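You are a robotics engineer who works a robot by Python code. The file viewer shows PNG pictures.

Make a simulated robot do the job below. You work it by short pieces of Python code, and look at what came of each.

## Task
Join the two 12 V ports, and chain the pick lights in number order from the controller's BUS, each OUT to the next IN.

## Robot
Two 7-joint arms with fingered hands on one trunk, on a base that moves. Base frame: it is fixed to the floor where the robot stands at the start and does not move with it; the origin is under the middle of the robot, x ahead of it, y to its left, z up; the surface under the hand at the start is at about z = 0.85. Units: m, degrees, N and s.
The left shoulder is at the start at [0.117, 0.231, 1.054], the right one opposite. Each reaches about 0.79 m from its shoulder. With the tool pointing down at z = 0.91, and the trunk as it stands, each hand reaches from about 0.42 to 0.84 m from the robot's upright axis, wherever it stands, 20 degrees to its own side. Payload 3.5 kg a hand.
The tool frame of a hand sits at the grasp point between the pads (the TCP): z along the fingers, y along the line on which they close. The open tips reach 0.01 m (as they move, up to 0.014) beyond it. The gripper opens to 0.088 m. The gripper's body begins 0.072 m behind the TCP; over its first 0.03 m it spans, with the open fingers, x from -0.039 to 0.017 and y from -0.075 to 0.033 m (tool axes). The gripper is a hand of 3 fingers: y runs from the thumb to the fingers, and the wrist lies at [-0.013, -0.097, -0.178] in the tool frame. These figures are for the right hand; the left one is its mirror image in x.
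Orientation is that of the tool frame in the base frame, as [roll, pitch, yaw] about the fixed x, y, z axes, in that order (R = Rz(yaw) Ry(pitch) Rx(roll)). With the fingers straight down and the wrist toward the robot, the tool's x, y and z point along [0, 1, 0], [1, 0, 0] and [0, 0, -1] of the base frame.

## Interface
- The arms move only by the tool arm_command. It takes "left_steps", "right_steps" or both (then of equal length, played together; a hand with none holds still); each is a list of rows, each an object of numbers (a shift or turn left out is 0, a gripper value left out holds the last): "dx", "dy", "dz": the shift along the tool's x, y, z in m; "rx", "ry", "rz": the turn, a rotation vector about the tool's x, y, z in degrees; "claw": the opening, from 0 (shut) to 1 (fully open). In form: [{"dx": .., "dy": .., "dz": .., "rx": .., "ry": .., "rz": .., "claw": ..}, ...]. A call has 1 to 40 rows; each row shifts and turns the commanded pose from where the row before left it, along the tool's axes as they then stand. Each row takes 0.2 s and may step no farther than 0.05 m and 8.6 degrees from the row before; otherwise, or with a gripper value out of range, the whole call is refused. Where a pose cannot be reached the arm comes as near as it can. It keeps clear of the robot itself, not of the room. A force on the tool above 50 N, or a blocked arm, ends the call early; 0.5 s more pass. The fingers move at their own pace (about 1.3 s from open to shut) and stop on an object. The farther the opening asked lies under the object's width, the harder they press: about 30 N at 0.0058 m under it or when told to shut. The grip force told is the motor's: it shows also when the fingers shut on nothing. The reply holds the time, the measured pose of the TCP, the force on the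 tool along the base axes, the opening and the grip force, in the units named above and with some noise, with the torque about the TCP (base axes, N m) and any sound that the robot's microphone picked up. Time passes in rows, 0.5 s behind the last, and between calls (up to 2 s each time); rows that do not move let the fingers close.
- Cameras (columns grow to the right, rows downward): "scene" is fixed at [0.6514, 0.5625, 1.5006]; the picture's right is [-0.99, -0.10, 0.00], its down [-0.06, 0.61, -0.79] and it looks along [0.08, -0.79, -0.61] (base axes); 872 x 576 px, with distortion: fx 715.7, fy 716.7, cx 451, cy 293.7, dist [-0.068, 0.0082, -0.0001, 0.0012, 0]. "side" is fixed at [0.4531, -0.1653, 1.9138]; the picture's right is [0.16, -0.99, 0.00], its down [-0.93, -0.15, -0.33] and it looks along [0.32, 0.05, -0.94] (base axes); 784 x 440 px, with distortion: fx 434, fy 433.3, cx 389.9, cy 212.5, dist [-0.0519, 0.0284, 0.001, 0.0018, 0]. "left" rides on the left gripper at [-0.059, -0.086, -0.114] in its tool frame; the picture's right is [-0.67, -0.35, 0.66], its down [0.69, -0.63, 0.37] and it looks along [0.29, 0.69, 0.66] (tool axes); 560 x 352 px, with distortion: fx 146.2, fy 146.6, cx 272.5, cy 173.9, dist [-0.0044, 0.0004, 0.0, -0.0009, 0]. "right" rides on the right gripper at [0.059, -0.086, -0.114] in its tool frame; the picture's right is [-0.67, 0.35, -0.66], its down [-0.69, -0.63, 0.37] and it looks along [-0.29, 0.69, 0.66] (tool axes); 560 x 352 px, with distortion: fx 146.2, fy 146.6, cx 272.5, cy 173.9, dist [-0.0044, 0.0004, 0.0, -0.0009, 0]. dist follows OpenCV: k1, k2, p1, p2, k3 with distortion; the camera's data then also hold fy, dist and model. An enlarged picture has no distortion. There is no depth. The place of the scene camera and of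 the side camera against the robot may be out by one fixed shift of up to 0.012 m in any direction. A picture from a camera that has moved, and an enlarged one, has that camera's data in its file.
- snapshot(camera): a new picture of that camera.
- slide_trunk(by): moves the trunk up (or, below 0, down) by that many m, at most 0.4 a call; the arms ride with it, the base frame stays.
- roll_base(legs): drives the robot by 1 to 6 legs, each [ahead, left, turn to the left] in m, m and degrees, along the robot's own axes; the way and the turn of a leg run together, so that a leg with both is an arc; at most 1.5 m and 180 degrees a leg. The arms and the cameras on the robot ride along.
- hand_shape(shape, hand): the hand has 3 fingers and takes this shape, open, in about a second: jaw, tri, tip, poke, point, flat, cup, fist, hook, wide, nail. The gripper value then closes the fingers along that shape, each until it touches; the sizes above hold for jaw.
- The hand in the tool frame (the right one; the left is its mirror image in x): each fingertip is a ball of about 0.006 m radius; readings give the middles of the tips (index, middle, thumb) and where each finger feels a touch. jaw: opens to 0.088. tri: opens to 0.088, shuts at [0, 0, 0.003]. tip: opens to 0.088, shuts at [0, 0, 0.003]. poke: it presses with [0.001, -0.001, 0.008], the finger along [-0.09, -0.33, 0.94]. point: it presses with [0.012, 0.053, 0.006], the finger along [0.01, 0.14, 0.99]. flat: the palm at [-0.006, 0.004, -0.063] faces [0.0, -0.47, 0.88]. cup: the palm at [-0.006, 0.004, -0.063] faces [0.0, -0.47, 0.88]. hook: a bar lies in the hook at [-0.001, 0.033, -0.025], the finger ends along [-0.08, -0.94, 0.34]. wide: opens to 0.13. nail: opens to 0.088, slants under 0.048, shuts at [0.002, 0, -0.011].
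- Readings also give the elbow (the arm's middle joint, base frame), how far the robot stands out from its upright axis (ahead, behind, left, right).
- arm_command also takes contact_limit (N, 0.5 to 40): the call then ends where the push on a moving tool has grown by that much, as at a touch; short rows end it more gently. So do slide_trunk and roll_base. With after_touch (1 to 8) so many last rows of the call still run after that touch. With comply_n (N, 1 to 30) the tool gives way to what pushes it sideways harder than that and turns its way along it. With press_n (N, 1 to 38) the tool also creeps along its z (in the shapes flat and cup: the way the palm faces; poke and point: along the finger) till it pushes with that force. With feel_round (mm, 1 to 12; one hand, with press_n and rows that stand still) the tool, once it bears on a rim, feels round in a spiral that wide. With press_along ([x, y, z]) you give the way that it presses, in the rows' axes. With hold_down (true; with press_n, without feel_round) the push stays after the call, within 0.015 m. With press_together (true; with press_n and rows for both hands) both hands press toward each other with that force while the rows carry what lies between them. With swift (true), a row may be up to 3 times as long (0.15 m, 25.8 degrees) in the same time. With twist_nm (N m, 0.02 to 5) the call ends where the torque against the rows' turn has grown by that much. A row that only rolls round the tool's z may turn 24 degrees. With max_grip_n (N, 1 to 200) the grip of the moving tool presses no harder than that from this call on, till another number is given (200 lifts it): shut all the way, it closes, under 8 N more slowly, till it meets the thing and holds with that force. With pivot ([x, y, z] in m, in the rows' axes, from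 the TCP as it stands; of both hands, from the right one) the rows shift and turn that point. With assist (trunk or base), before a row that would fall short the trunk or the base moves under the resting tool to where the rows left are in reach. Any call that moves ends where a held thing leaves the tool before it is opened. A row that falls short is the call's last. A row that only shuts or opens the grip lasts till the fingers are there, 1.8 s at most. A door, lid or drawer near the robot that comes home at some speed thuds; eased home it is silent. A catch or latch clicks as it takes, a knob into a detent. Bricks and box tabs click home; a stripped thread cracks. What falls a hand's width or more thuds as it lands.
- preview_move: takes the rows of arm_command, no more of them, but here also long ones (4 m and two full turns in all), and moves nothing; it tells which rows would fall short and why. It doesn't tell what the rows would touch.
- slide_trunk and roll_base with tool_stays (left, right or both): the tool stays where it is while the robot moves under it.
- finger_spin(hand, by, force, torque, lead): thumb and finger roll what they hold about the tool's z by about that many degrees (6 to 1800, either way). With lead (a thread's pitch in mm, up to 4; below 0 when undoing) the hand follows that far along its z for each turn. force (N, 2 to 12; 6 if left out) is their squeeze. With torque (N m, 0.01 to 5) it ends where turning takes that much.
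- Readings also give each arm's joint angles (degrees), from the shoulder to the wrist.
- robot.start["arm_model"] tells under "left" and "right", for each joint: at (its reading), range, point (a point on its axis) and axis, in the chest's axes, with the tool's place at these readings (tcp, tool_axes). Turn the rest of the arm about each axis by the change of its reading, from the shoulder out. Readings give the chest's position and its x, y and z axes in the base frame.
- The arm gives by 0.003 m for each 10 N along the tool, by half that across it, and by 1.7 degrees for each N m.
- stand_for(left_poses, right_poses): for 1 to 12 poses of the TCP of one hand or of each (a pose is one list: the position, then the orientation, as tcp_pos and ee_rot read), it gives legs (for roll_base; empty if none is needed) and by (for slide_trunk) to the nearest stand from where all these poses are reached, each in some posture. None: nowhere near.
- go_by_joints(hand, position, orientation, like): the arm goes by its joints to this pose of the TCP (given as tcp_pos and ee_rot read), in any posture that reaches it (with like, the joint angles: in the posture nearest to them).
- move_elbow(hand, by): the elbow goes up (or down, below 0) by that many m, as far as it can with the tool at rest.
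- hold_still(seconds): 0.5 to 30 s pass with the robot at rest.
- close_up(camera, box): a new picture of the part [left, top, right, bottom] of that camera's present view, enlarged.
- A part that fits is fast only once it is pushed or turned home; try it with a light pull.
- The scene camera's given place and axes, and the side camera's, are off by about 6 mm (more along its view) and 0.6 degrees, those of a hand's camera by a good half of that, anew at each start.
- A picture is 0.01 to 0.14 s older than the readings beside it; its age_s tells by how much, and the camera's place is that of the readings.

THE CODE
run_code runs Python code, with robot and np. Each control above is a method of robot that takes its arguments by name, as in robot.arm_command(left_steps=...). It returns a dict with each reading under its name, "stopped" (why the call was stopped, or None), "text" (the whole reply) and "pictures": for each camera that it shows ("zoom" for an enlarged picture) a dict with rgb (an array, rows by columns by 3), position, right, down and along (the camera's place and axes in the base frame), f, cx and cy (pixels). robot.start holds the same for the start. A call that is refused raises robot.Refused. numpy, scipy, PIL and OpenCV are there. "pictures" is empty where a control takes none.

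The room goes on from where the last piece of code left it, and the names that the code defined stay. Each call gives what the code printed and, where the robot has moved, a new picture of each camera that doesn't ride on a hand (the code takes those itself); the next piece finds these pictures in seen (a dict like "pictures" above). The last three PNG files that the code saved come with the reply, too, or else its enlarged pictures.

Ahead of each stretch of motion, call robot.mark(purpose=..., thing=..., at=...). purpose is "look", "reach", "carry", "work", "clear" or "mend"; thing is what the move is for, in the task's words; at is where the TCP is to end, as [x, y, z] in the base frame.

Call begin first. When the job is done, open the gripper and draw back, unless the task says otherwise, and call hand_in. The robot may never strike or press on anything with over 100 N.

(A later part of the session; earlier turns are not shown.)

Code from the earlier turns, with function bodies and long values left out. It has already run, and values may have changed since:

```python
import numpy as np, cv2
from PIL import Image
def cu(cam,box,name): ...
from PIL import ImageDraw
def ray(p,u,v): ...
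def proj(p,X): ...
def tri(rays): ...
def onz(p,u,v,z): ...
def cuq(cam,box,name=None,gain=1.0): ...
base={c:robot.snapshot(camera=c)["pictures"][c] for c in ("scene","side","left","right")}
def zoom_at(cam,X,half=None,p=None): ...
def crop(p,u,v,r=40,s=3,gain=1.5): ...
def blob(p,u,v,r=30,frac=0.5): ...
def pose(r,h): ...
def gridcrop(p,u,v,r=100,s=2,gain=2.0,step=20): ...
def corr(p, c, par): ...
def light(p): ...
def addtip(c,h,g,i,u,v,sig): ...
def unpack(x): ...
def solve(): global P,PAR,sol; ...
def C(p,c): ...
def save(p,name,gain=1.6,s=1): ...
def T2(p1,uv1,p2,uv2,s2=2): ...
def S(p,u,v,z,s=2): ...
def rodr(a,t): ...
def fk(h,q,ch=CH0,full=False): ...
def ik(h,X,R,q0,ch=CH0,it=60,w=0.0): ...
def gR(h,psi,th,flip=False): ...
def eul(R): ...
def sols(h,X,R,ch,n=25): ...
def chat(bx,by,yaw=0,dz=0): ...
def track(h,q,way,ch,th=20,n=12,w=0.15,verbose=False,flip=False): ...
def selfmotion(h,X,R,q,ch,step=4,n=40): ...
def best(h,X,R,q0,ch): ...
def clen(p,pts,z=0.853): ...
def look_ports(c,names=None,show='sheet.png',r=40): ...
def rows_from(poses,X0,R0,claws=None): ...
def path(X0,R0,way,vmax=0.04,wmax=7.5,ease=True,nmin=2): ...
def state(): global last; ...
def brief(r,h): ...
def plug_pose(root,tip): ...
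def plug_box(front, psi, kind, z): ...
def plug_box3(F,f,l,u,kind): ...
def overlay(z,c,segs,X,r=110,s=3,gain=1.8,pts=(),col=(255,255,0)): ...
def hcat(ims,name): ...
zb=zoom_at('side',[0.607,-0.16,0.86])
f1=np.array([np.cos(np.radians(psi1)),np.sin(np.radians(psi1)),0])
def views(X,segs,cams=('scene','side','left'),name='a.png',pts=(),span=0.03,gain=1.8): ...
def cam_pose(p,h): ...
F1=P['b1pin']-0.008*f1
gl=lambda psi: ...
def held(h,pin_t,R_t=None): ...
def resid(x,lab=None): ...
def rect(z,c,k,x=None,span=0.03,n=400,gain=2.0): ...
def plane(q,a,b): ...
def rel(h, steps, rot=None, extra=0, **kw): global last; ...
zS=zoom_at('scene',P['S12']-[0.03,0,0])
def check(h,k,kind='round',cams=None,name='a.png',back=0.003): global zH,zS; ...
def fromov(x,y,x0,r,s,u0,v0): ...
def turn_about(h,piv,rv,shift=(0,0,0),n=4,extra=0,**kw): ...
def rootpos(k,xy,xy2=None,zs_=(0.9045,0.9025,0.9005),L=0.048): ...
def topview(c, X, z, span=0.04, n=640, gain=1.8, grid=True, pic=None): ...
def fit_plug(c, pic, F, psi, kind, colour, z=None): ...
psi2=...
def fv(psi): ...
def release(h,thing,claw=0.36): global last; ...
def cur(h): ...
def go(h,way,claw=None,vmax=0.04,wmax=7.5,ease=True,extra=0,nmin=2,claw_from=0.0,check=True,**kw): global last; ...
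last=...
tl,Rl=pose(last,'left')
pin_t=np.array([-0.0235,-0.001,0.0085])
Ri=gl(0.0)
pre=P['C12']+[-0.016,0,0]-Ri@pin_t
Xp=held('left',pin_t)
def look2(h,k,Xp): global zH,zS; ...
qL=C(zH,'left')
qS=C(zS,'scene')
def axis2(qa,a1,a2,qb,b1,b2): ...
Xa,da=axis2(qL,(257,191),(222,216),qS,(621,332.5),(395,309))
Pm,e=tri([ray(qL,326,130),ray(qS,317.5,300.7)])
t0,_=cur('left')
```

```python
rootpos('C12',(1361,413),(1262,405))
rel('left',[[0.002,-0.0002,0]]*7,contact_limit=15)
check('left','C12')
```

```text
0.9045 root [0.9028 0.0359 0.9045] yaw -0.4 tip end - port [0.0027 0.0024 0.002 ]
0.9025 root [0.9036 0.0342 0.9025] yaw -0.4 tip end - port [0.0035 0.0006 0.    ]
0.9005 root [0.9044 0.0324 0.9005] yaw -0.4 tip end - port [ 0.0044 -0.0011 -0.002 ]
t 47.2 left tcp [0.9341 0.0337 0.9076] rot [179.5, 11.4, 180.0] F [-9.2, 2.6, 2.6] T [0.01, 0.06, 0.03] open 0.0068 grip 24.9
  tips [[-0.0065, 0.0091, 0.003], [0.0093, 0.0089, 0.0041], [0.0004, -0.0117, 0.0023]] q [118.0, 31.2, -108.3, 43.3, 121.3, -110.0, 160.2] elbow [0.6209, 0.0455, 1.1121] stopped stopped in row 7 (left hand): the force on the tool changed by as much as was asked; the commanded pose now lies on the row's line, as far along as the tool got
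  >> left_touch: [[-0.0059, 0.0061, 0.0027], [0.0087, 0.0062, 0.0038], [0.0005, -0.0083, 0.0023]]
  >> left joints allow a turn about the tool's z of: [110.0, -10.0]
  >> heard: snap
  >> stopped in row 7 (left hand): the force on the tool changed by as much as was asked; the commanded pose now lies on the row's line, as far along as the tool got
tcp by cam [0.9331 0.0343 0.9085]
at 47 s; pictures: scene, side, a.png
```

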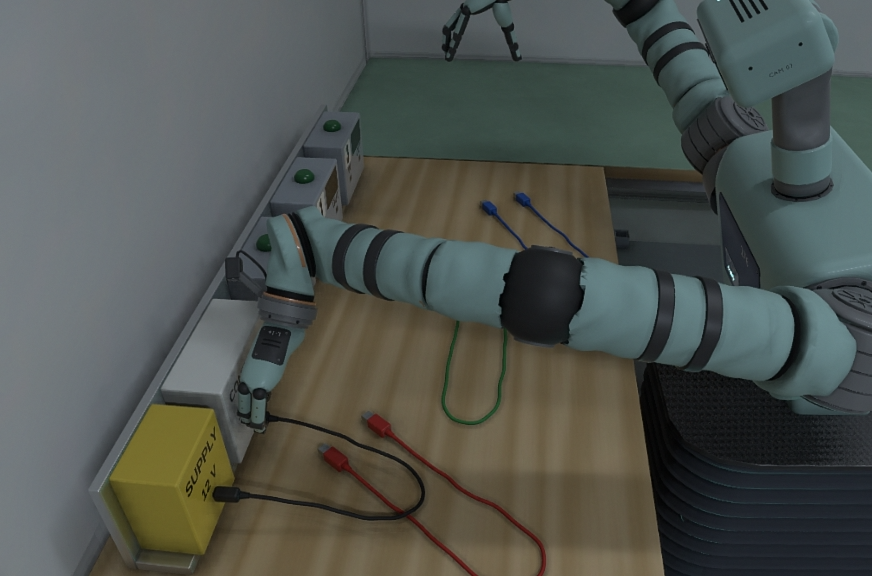

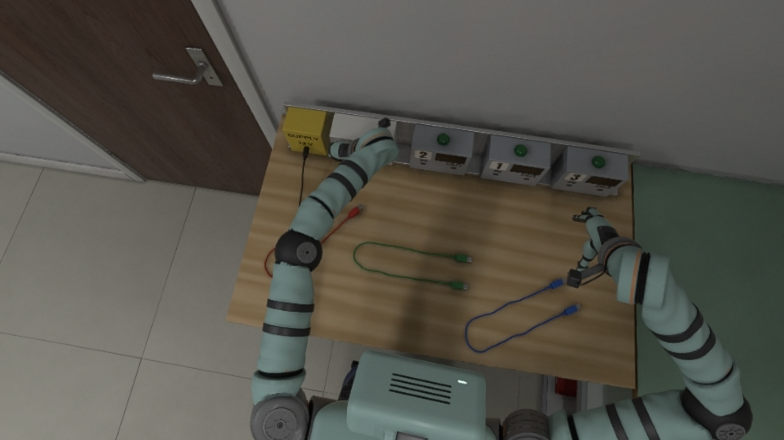

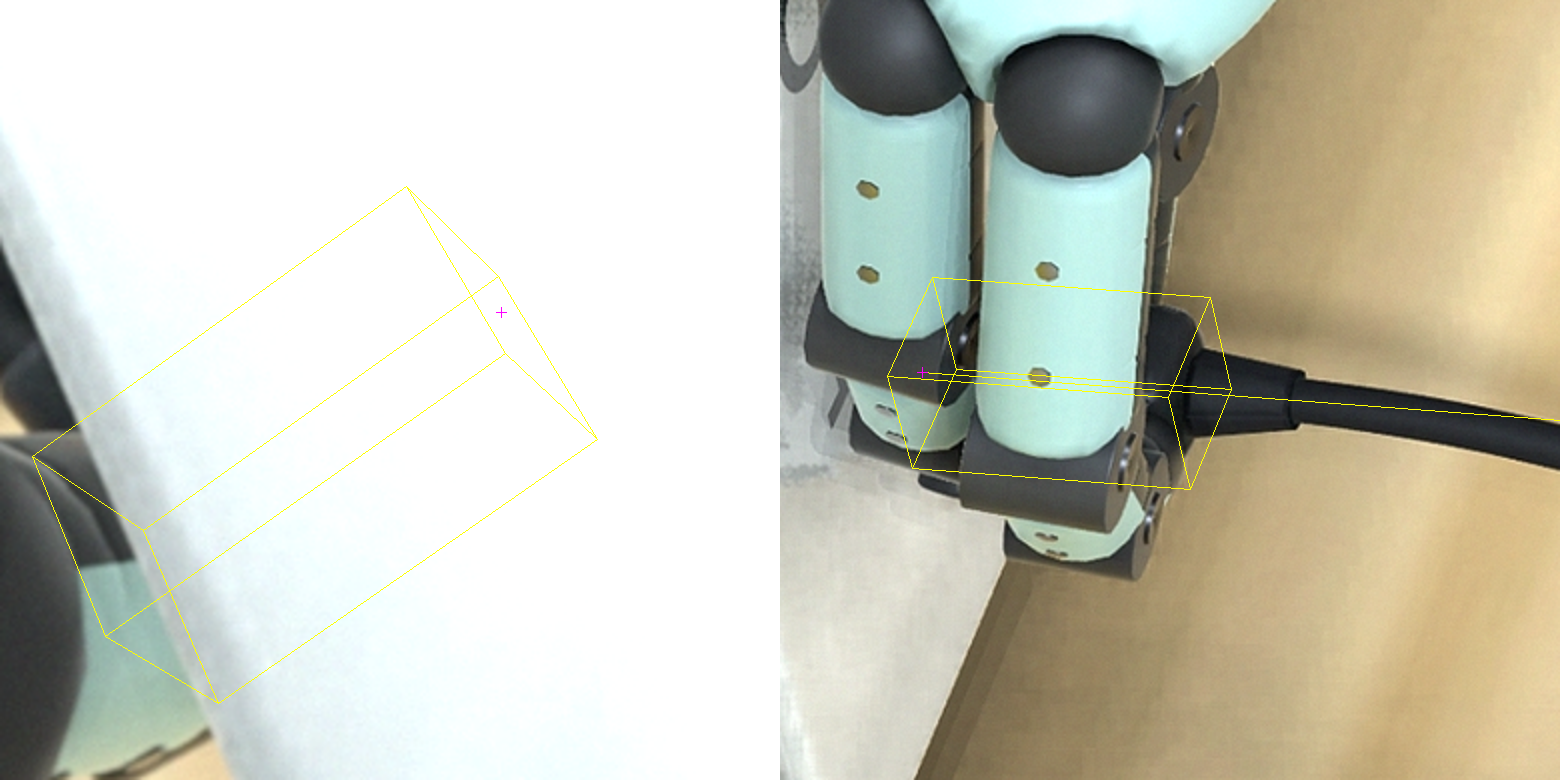

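```python
rootpos('C12',(1296,399),(1200,391))
robot.mark(purpose="work",thing="light pull on the black plug",at=[0.9295,0.0337,0.907])
rel('left',[[-0.002,0,0],[-0.002,0,0],[-0.0015,0,0],[-0.001,0,0]],extra=2,contact_limit=13)
check('left','C12')
```

```text
0.9045 root [0.9096 0.0348 0.9045] yaw -0.6 tip end - port [0.0095 0.0011 0.002 ]
0.9025 root [0.9105 0.033  0.9025] yaw -0.6 tip end - port [ 0.0104 -0.0007  0.    ]
0.9005 root [0.9113 0.0312 0.9005] yaw -0.6 tip end - port [ 0.0113 -0.0025 -0.002 ]
t 48.5 left tcp [0.9294 0.0328 0.9064] rot [179.4, 11.5, 179.8] F [5.3, 1.4, 0.9] T [0.04, -0.05, -0.02] open 0.0069 grip 25.6
  tips [[-0.0065, 0.0091, 0.003], [0.0086, 0.009, 0.003], [-0.0019, -0.0111, 0.002]] q [118.8, 33.0, -108.6, 47.5, 121.4, -109.9, 162.5] elbow [0.6186, 0.0524, 1.12] stopped None
  >> left_mean force: [5.33, 1.07, 1.1]
  >> left_touch: [[-0.0054, 0.0061, 0.0034], [0.0091, 0.0052, 0.0027], [-0.0012, -0.0072, 0.0015]]
  >> right_mean force: [0.18, -0.23, -0.2]
  >> left joints allow a turn about the tool's z of: [110.0, -10.0]
tcp by cam [0.9318 0.0306 0.9067]
at 49 s; pictures: scene, side, a.png
```

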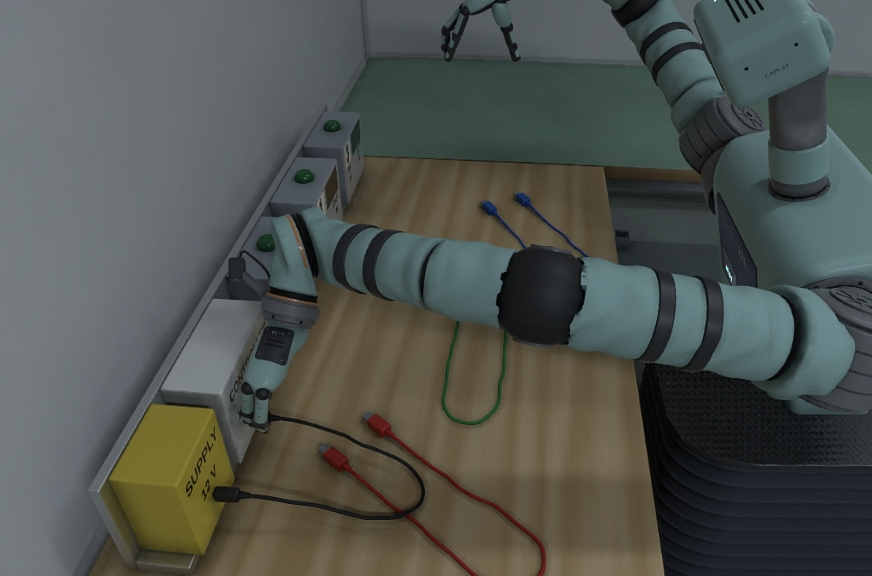

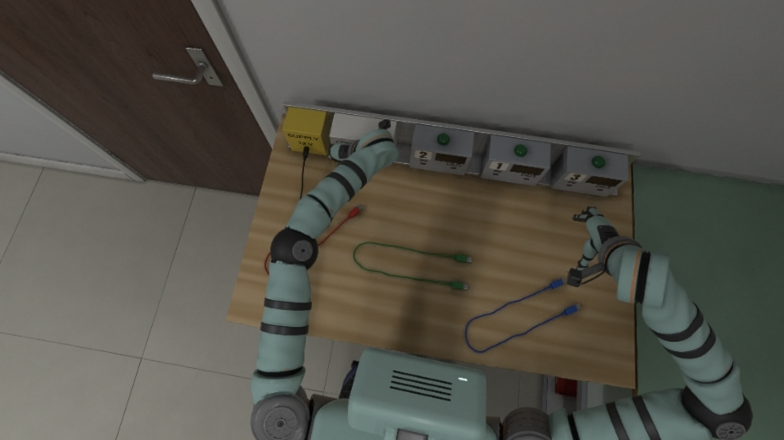

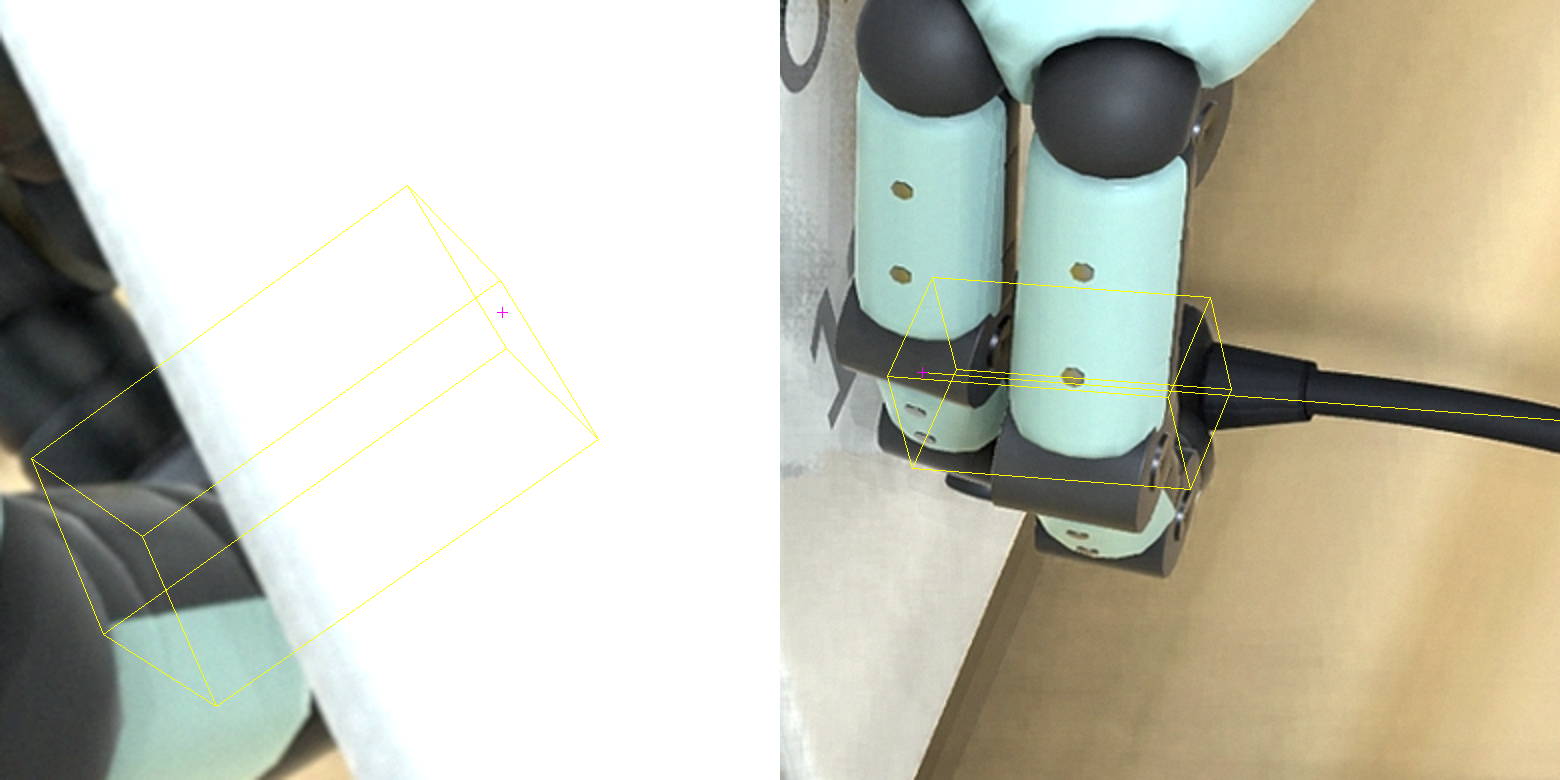

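```python
print(cur('right')[0],last['right_tcp_pos'],cur('left')[0],eul(cur('left')[1]))
chn=(np.array(last['chest position']),np.array(last['chest axes']).T)
qr=np.array(last['right_joint angles'])
TA=20
def env(h,q0,q1,n=40):
    loc=np.array([[0,0.06,0.005],[0,-0.057,0],[0.059*(1 if h=='right' else -1),-0.086,-0.114],[0,0.06,-0.06]])
    out=[];dev=0;X0=fk(h,q0,chn)[0];X1=fk(h,q1,chn)[0];T=[]
    for s in np.linspace(0,1,n):
        X,R,pts,_=fk(h,q0*(1-s)+q1*s,chn,True); out+=list(loc@R.T+X); T.append(X)
        u=np.clip((X-X0)@(X1-X0)/np.sum((X1-X0)**2),0,1); dev=max(dev,np.linalg.norm(X-X0-u*(X1-X0)))
    out=np.array(out); T=np.array(T); return out.min(0).round(2),out.max(0).round(2),round(dev,2),round(np.linalg.norm(np.diff(T,axis=0),axis=1).sum(),2)
for X,psi in [([0.74,-0.2,1.08],-50),([0.78,-0.05,1.0],-36),([0.70,-0.3,1.1],-70),([0.72,-0.12,1.05],-50)]:
    print(X,psi)
    for q in sols('right',X,gR('right',psi,TA),chn,16):
        print('   ',q.round(0),'elbow',fk('right',q,chn,True)[2][3].round(2),env('right',qr,q))
```

```text
[ 0.7148 -0.4732  1.1555] [0.7138, -0.4727, 1.1563] [0.9318 0.0306 0.9067] [179.579   11.5341 179.6771]
[0.74, -0.2, 1.08] -50
    [ 136.   52.  -81.  104. -122.   92. -165.] elbow [ 0.58 -0.51  1.23] (array([ 0.61, -0.48,  1.08]), array([ 0.81, -0.15,  1.27]), np.float64(0.03), np.float64(0.29))
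    [131.  51. -75. 104. 113. -98.  72.] elbow [ 0.6  -0.51  1.21] (array([ 0.61, -0.48,  1.08]), array([ 0.83, -0.12,  1.41]), np.float64(0.29), np.float64(0.82))
    [ 109.   38.  -43.  103.  115. -136.   85.] elbow [ 0.64 -0.47  1.11] (array([ 0.6 , -0.48,  1.08]), array([ 0.85, -0.13,  1.44]), np.float64(0.33), np.float64(0.91))
[0.78, -0.05, 1.0] -36
    [ 129.   26.  -84.   79. -122.   75. -170.] elbow [ 0.62 -0.38  1.18] (array([ 0.62, -0.48,  1.  ]), array([0.86, 0.01, 1.27]), np.float64(0.07), np.float64(0.48))
    [  93.   -8.  -17.   78.   61. -131.   42.] elbow [ 0.6  -0.29  0.97] (array([ 0.61, -0.48,  1.  ]), array([0.9 , 0.01, 1.45]), np.float64(0.39), np.float64(1.13))
    [ 109.   17.  -53.   79. -159.  104.  168.] elbow [ 0.64 -0.37  1.07] (array([ 0.62, -0.48,  1.  ]), array([0.87, 0.01, 1.32]), np.float64(0.14), np.float64(0.54))
    [ 150.   22. -114.   79.  118.  -47.   42.] elbow [ 0.56 -0.35  1.25] (array([ 0.62, -0.48,  1.  ]), array([0.84, 0.03, 1.34]), np.float64(0.25), np.float64(0.8))
    [ 91. -13. -10.  77. 136. 132. 120.] elbow [ 0.58 -0.27  0.96] (array([ 0.43, -0.48,  1.  ]), array([0.91, 0.01, 1.41]), np.float64(0.35), np.float64(1.31))
[0.7, -0.3, 1.1] -70
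    [ 141.   65.  -82.  117. -126.  111. -159.] elbow [ 0.54 -0.57  1.24] (array([ 0.59, -0.48,  1.1 ]), array([ 0.77, -0.24,  1.27]), np.float64(0.01), np.float64(0.18))
    [ 129.   63.  -67.  117.  129. -125.  100.] elbow [ 0.57 -0.57  1.21] (array([ 0.59, -0.48,  1.1 ]), array([ 0.81, -0.17,  1.43]), np.float64(0.31), np.float64(0.84))
[0.72, -0.12, 1.05] -50
    [ 137.   37.  -82.   98. -126.   93. -157.] elbow [ 0.6  -0.43  1.23] (array([ 0.59, -0.48,  1.05]), array([ 0.81, -0.07,  1.27]), np.float64(0.04), np.float64(0.38))
    [ 157.   35. -108.   98.  117.  -66.   69.] elbow [ 0.53 -0.41  1.3 ] (array([ 0.59, -0.48,  1.05]), array([ 0.78, -0.01,  1.36]), np.float64(0.26), np.float64(0.77))
at 49 s; pictures: none, as the robot has not moved
```

```python
release('left',"black plug in the controller's 12 V port")
tl,Rl=pose(last,'left')
robot.mark(purpose="clear",thing="black 12 V cable",at=[0.76,0.19,1.03])
go('left',[(tl+[-0.012,0,0.035],gl(-3)),([0.87,0.06,0.995],gl(-22)),([0.76,0.19,1.03],gR('left',75,TA))])
SD=C(base['side'],'side')
im,pic,_=topview('side',[0.75,0.05],0.857,span=0.22,n=880); im.save('a.png')
check('right','C12',name='b.png')
```

```text
t 51.3 left tcp [0.9305 0.0336 0.9067] rot [179.4, 11.4, 179.8] F [-0.3, -0.2, -1.0] T [-0.02, 0.01, -0.01] open 0.0309 grip 0.1
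  tips [[-0.0055, 0.0225, 0.0042], [0.0094, 0.0217, 0.0036], [0.0, -0.0233, 0.002]] q [118.7, 32.9, -108.6, 47.1, 121.4, -109.9, 162.2] elbow [0.6192, 0.053, 1.1196] stopped None
  >> left_mean force: [0.8, 0.09, 0.1]
  >> right_mean force: [-0.02, 0.18, 0.04]
  >> left joints allow a turn about the tool's z of: [110.0, -10.0]
17 rows; aim [0.76 0.19 1.03] [180. -20.  75.]
t 55.9 left tcp [0.757  0.1908 1.0272] rot [179.5, -19.7, 75.1] F [0.0, -1.1, 0.9] T [-0.02, 0.0, 0.01] open 0.0309 grip 0.0
  tips [[-0.0055, 0.0225, 0.0042], [0.0094, 0.0217, 0.0036], [0.0, -0.0233, 0.002]] q [120.4, 100.6, -86.4, 110.7, 105.5, -78.6, 38.2] elbow [0.3951, 0.303, 1.1534] stopped None
  >> left joints allow a turn about the tool's z of: [80.0, -90.0]
tcp by cam [ 0.7143 -0.4716  1.1562]
at 56 s; pictures: scene, side, a.png, b.png
```

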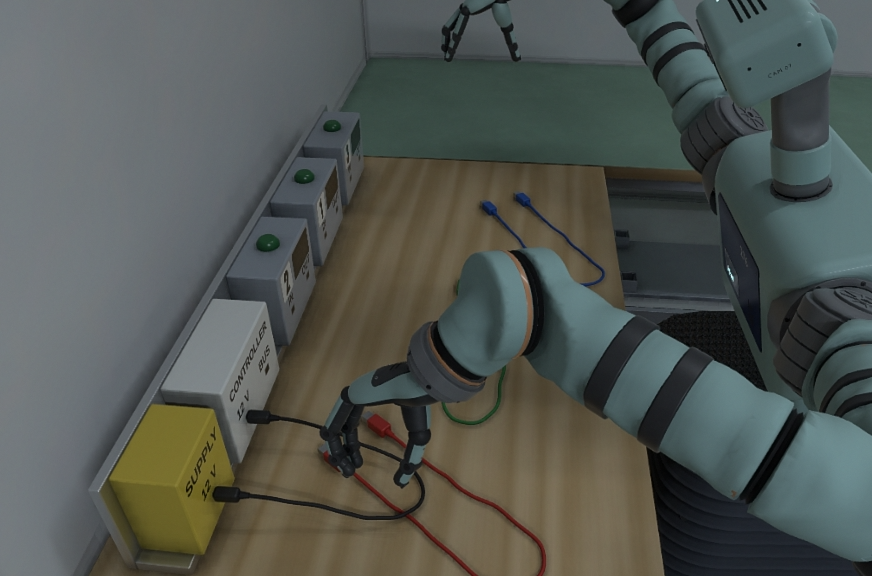

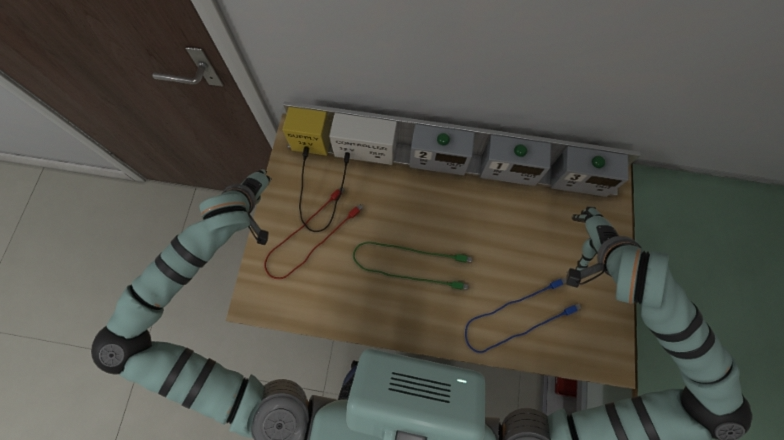

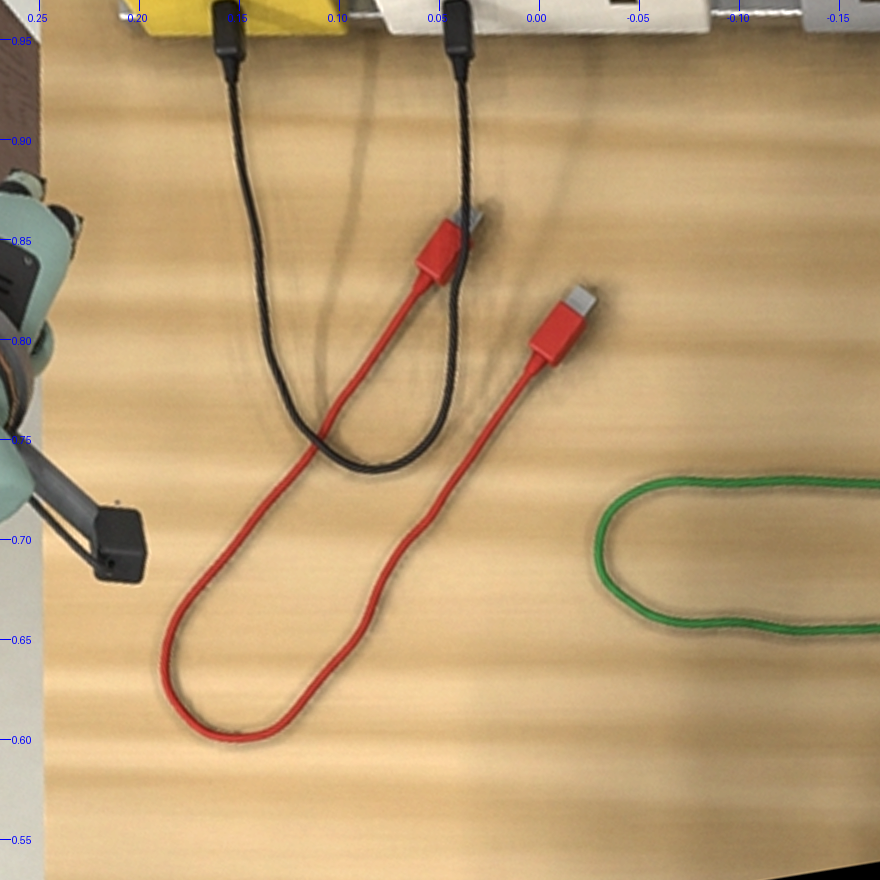

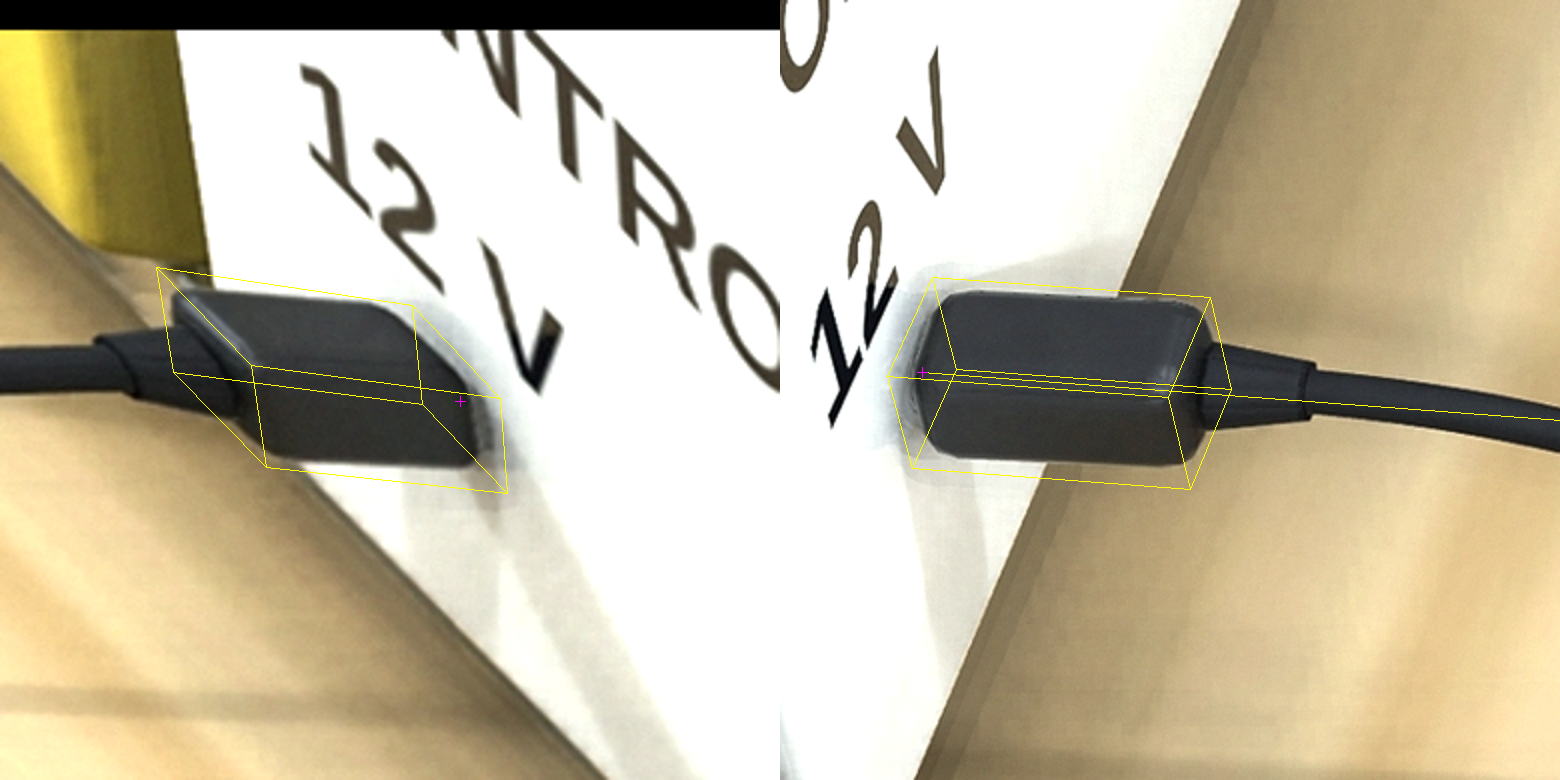

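```python
ims=[]
for k in('S12','C12'):
    im,pic,_=topview('side',P[k]-[0.015,0,0],P[k][2],span=0.03,n=520,gain=2.2)
    d=ImageDraw.Draw(im); y=(0.03-0.015)/0.06*519; d.line([0,y,200,y],fill='red'); y=(0.03+0.013)/0.06*519; d.line([0,y,200,y],fill='red'); y=(0.03+0.023)/0.06*519; d.line([0,y,200,y],fill='red')
    ims.append(im)
im,_,_=topview('side',F1-0.015*f1,0.8567,span=0.03,n=520,gain=2.2,pic=zb); ims.append(im)
hcat(ims,'a.png')
ims=[]
for k in('S12','C12'):
    z=zoom_at('scene',P[k]); u,v=proj(C(z,'scene'),P[k])[0]; ims.append(overlay(z,'scene',[],P[k],65,6,2.0,pts=[P[k]]))
hcat(ims,'b.png')
```

```text
at 56 s; pictures: a.png, b.png
```

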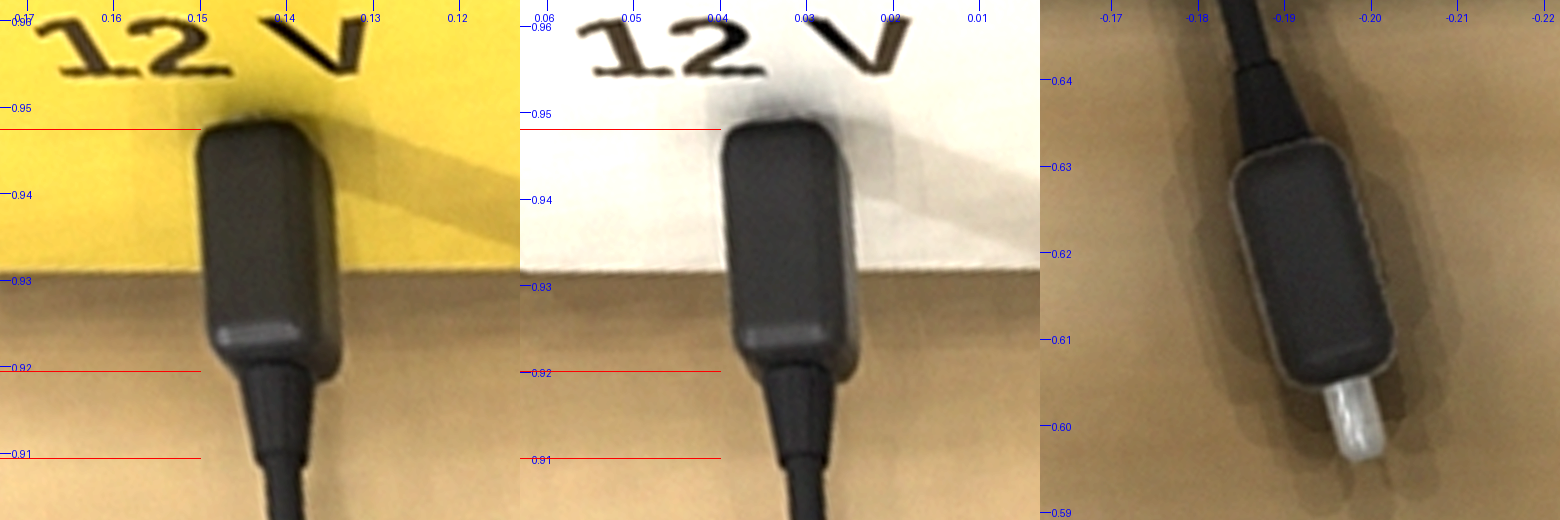

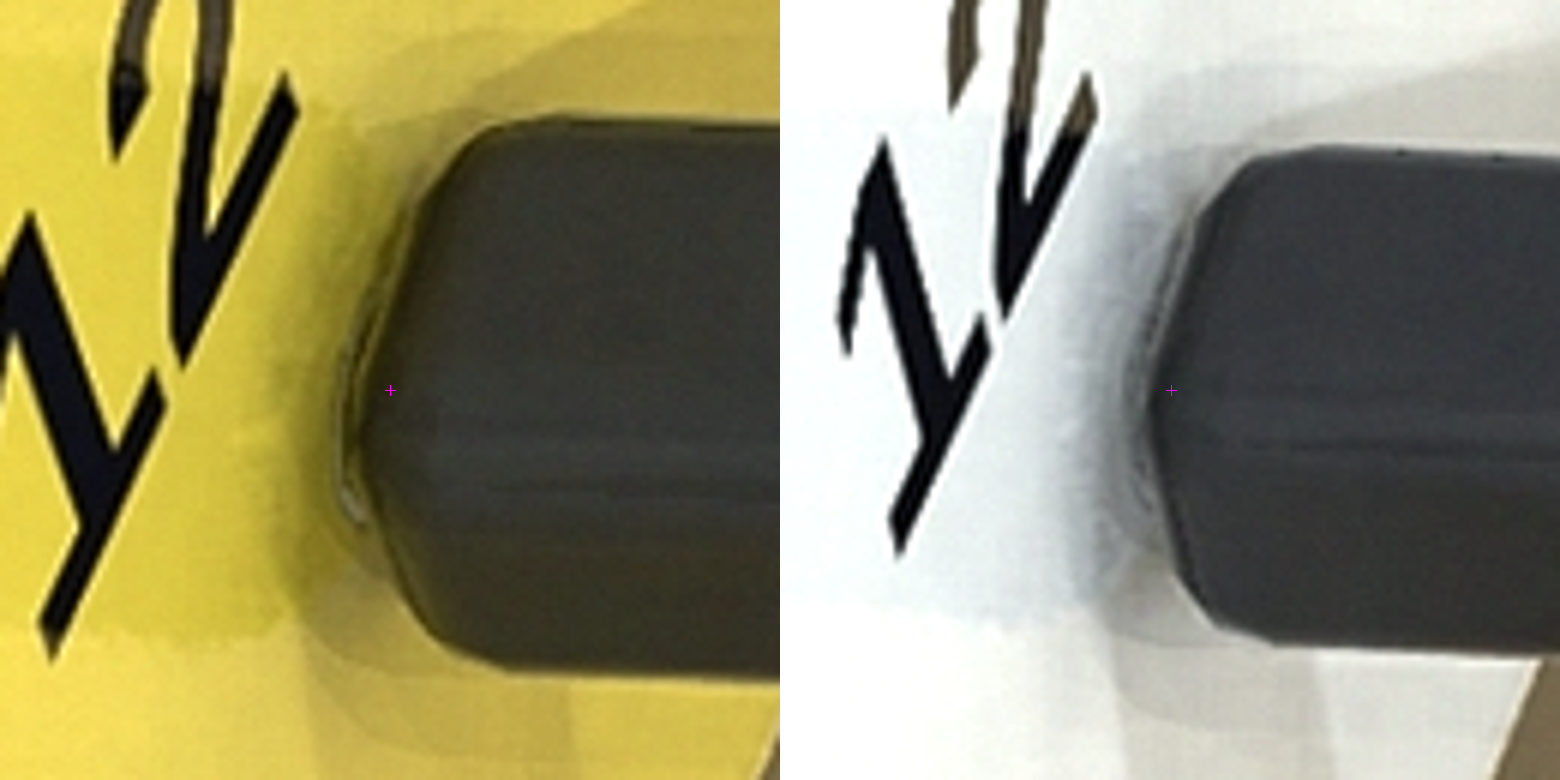

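```python
TA=17
im,pic,_=topview('side',[0.802,-0.008],0.8566)
Fr2,psr2=fit_plug('side',pic,[0.813,-0.016],-36,'flat','red'); print(Fr2,psr2)
hcat([im,overlay(pic,'side',plug_box(Fr2,psr2,'flat',Fr2[2]),Fr2-0.01*fv(psr2),80,4)],'a.png')
Gr2=Fr2-0.0185*fv(psr2); Gr2[2]=0.8612
chn=(np.array(last['chest position']),np.array(last['chest axes']).T)
Xt=np.array([0.76,-0.12,1.06]); Rt=gR('right',-42,TA)
q,e,a_=ik('right',Xt,Rt,[125,40,-75,95,110,-85,55],chn,w=0.1); print(q.round(0),e,fk('right',q,chn,True)[2][3])
robot.mark(purpose="reach",thing="red cable, first plug",at=[float(v) for v in Gr2])
try:
    last=robot.go_by_joints(hand='right',position=Xt.tolist(),orientation=eul(Rt).tolist(),like=q.tolist()); brief(last,'right')
except robot.Refused as ex: print('refused',ex)
```

```text
[ 0.8137 -0.0177  0.8566] -37.02198010772443
[128.  38. -74.  91. 108. -90.  61.] 6.414612212678827e-06 [ 0.6166 -0.4453  1.1913]
t 60.9 right tcp [ 0.7592 -0.1202  1.0593] rot [-180.0, 16.9, 137.8] F [-0.8, 0.8, -0.6] T [0.02, 0.01, 0.0] open 0.0877 grip 0.0
  tips [[0.0047, 0.0494, 0.002], [-0.0092, 0.0499, 0.0036], [0.0005, -0.0502, 0.0006]] q [129.4, 38.8, -74.7, 91.5, 108.2, -89.7, 61.6] elbow [0.6149, -0.4457, 1.1978] stopped None
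at 61 s; pictures: scene, side, a.png
```

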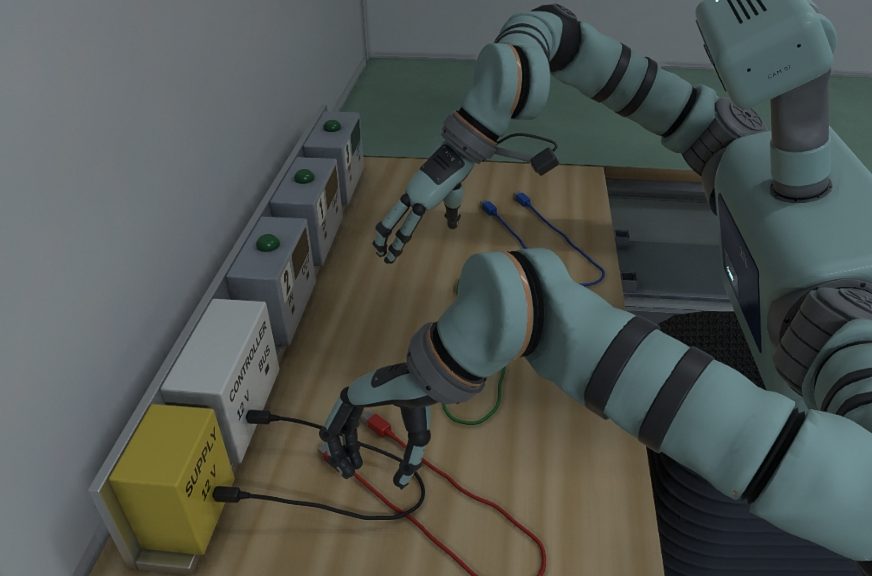

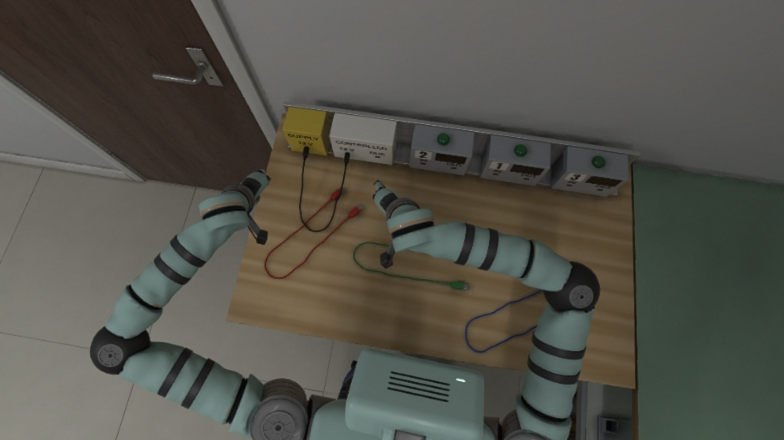

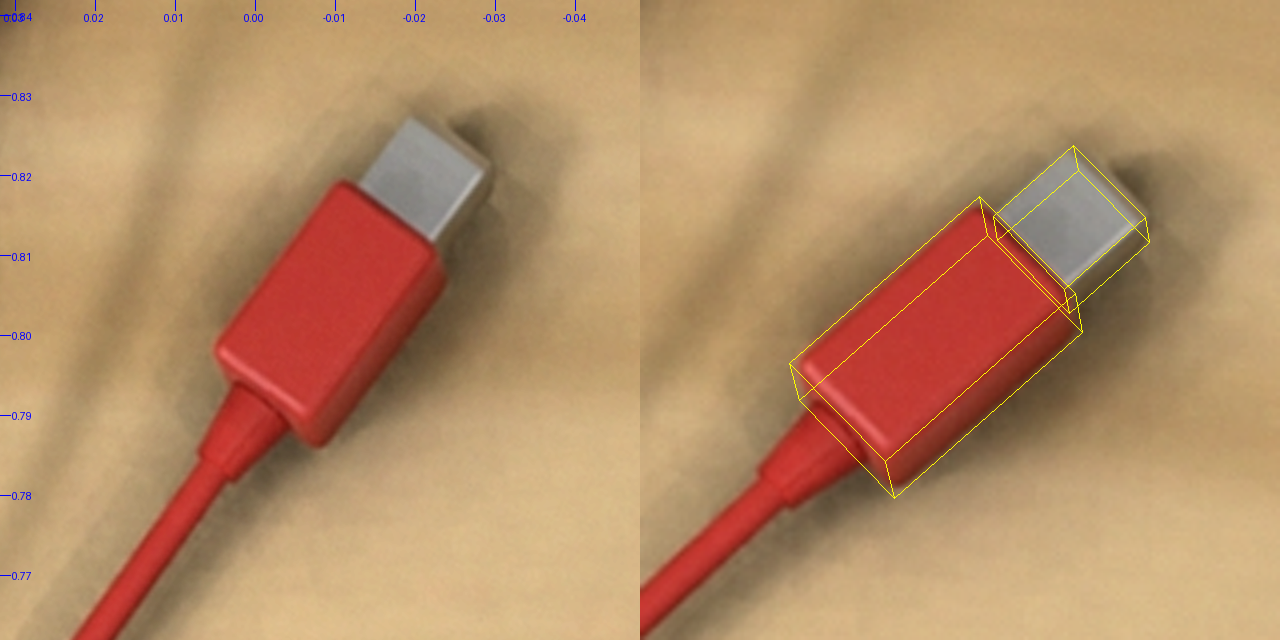

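```python
oR1,sh1,pR1=look_ports('right',['BUS','2IN','2OUT','1IN']); 
Rg=gR('right',psr2,TA)
go('right',[(Gr2+[-0.003,-0.012,0.075],Rg),(Gr2+[0,0,0.027],Rg)],claw=0.31)
oR2,sh2,pR2=look_ports('right',['BUS','2IN','2OUT','1IN'],r=80)
sh=Image.new('RGB',(1120,704+160)); sh.paste(sh1,(0,0)); sh.paste(sh2.crop((0,0,480,160)),(640,0)); sh.paste(Image.fromarray(np.clip(pR2['rgb']*1.8,0,255).astype(np.uint8)).resize((1120,704),Image.BICUBIC),(0,160)); sh.save('b.png')
zs=views(Fr2-0.01*fv(psr2),plug_box(Fr2,psr2,'flat',Fr2[2]),cams=('scene','left','right'))
```

```text
right BUS pred 280.3 175.5 blob [280.  179.1 448. ]
right 2IN pred 278.6 173.7 blob [ 265.   190.6 1446. ]
right 2OUT pred 277.8 174.1 blob [277.9 181.4 571. ]
right 1IN pred 279.6 173.7 blob [279.7 183.4 667. ]
7 rows; aim [ 0.7989 -0.0066  0.8882] [180.     17.    142.978]
t 62.8 right tcp [ 0.8002 -0.0058  0.8877] rot [-179.9, 17.3, 143.1] F [0.3, 0.1, 0.6] T [0.0, -0.02, 0.01] open 0.0269 grip 0.1
  tips [[0.0047, 0.0189, 0.0026], [-0.0092, 0.0191, 0.003], [0.0003, -0.0179, 0.0024]] q [114.4, 13.4, -80.0, 68.3, 84.3, -72.6, 52.5] elbow [0.6284, -0.3406, 1.0803] stopped None
  >> right joints allow a turn about the tool's z of: [40.0, -50.0]
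right BUS pred 278.5 173.7 blob [ 287.5  177.1 1603. ]
right 2IN pred 278.9 173.7 blob [ 290.7  182.  2308. ]
at 63 s; pictures: scene, side, b.png, a.png
```

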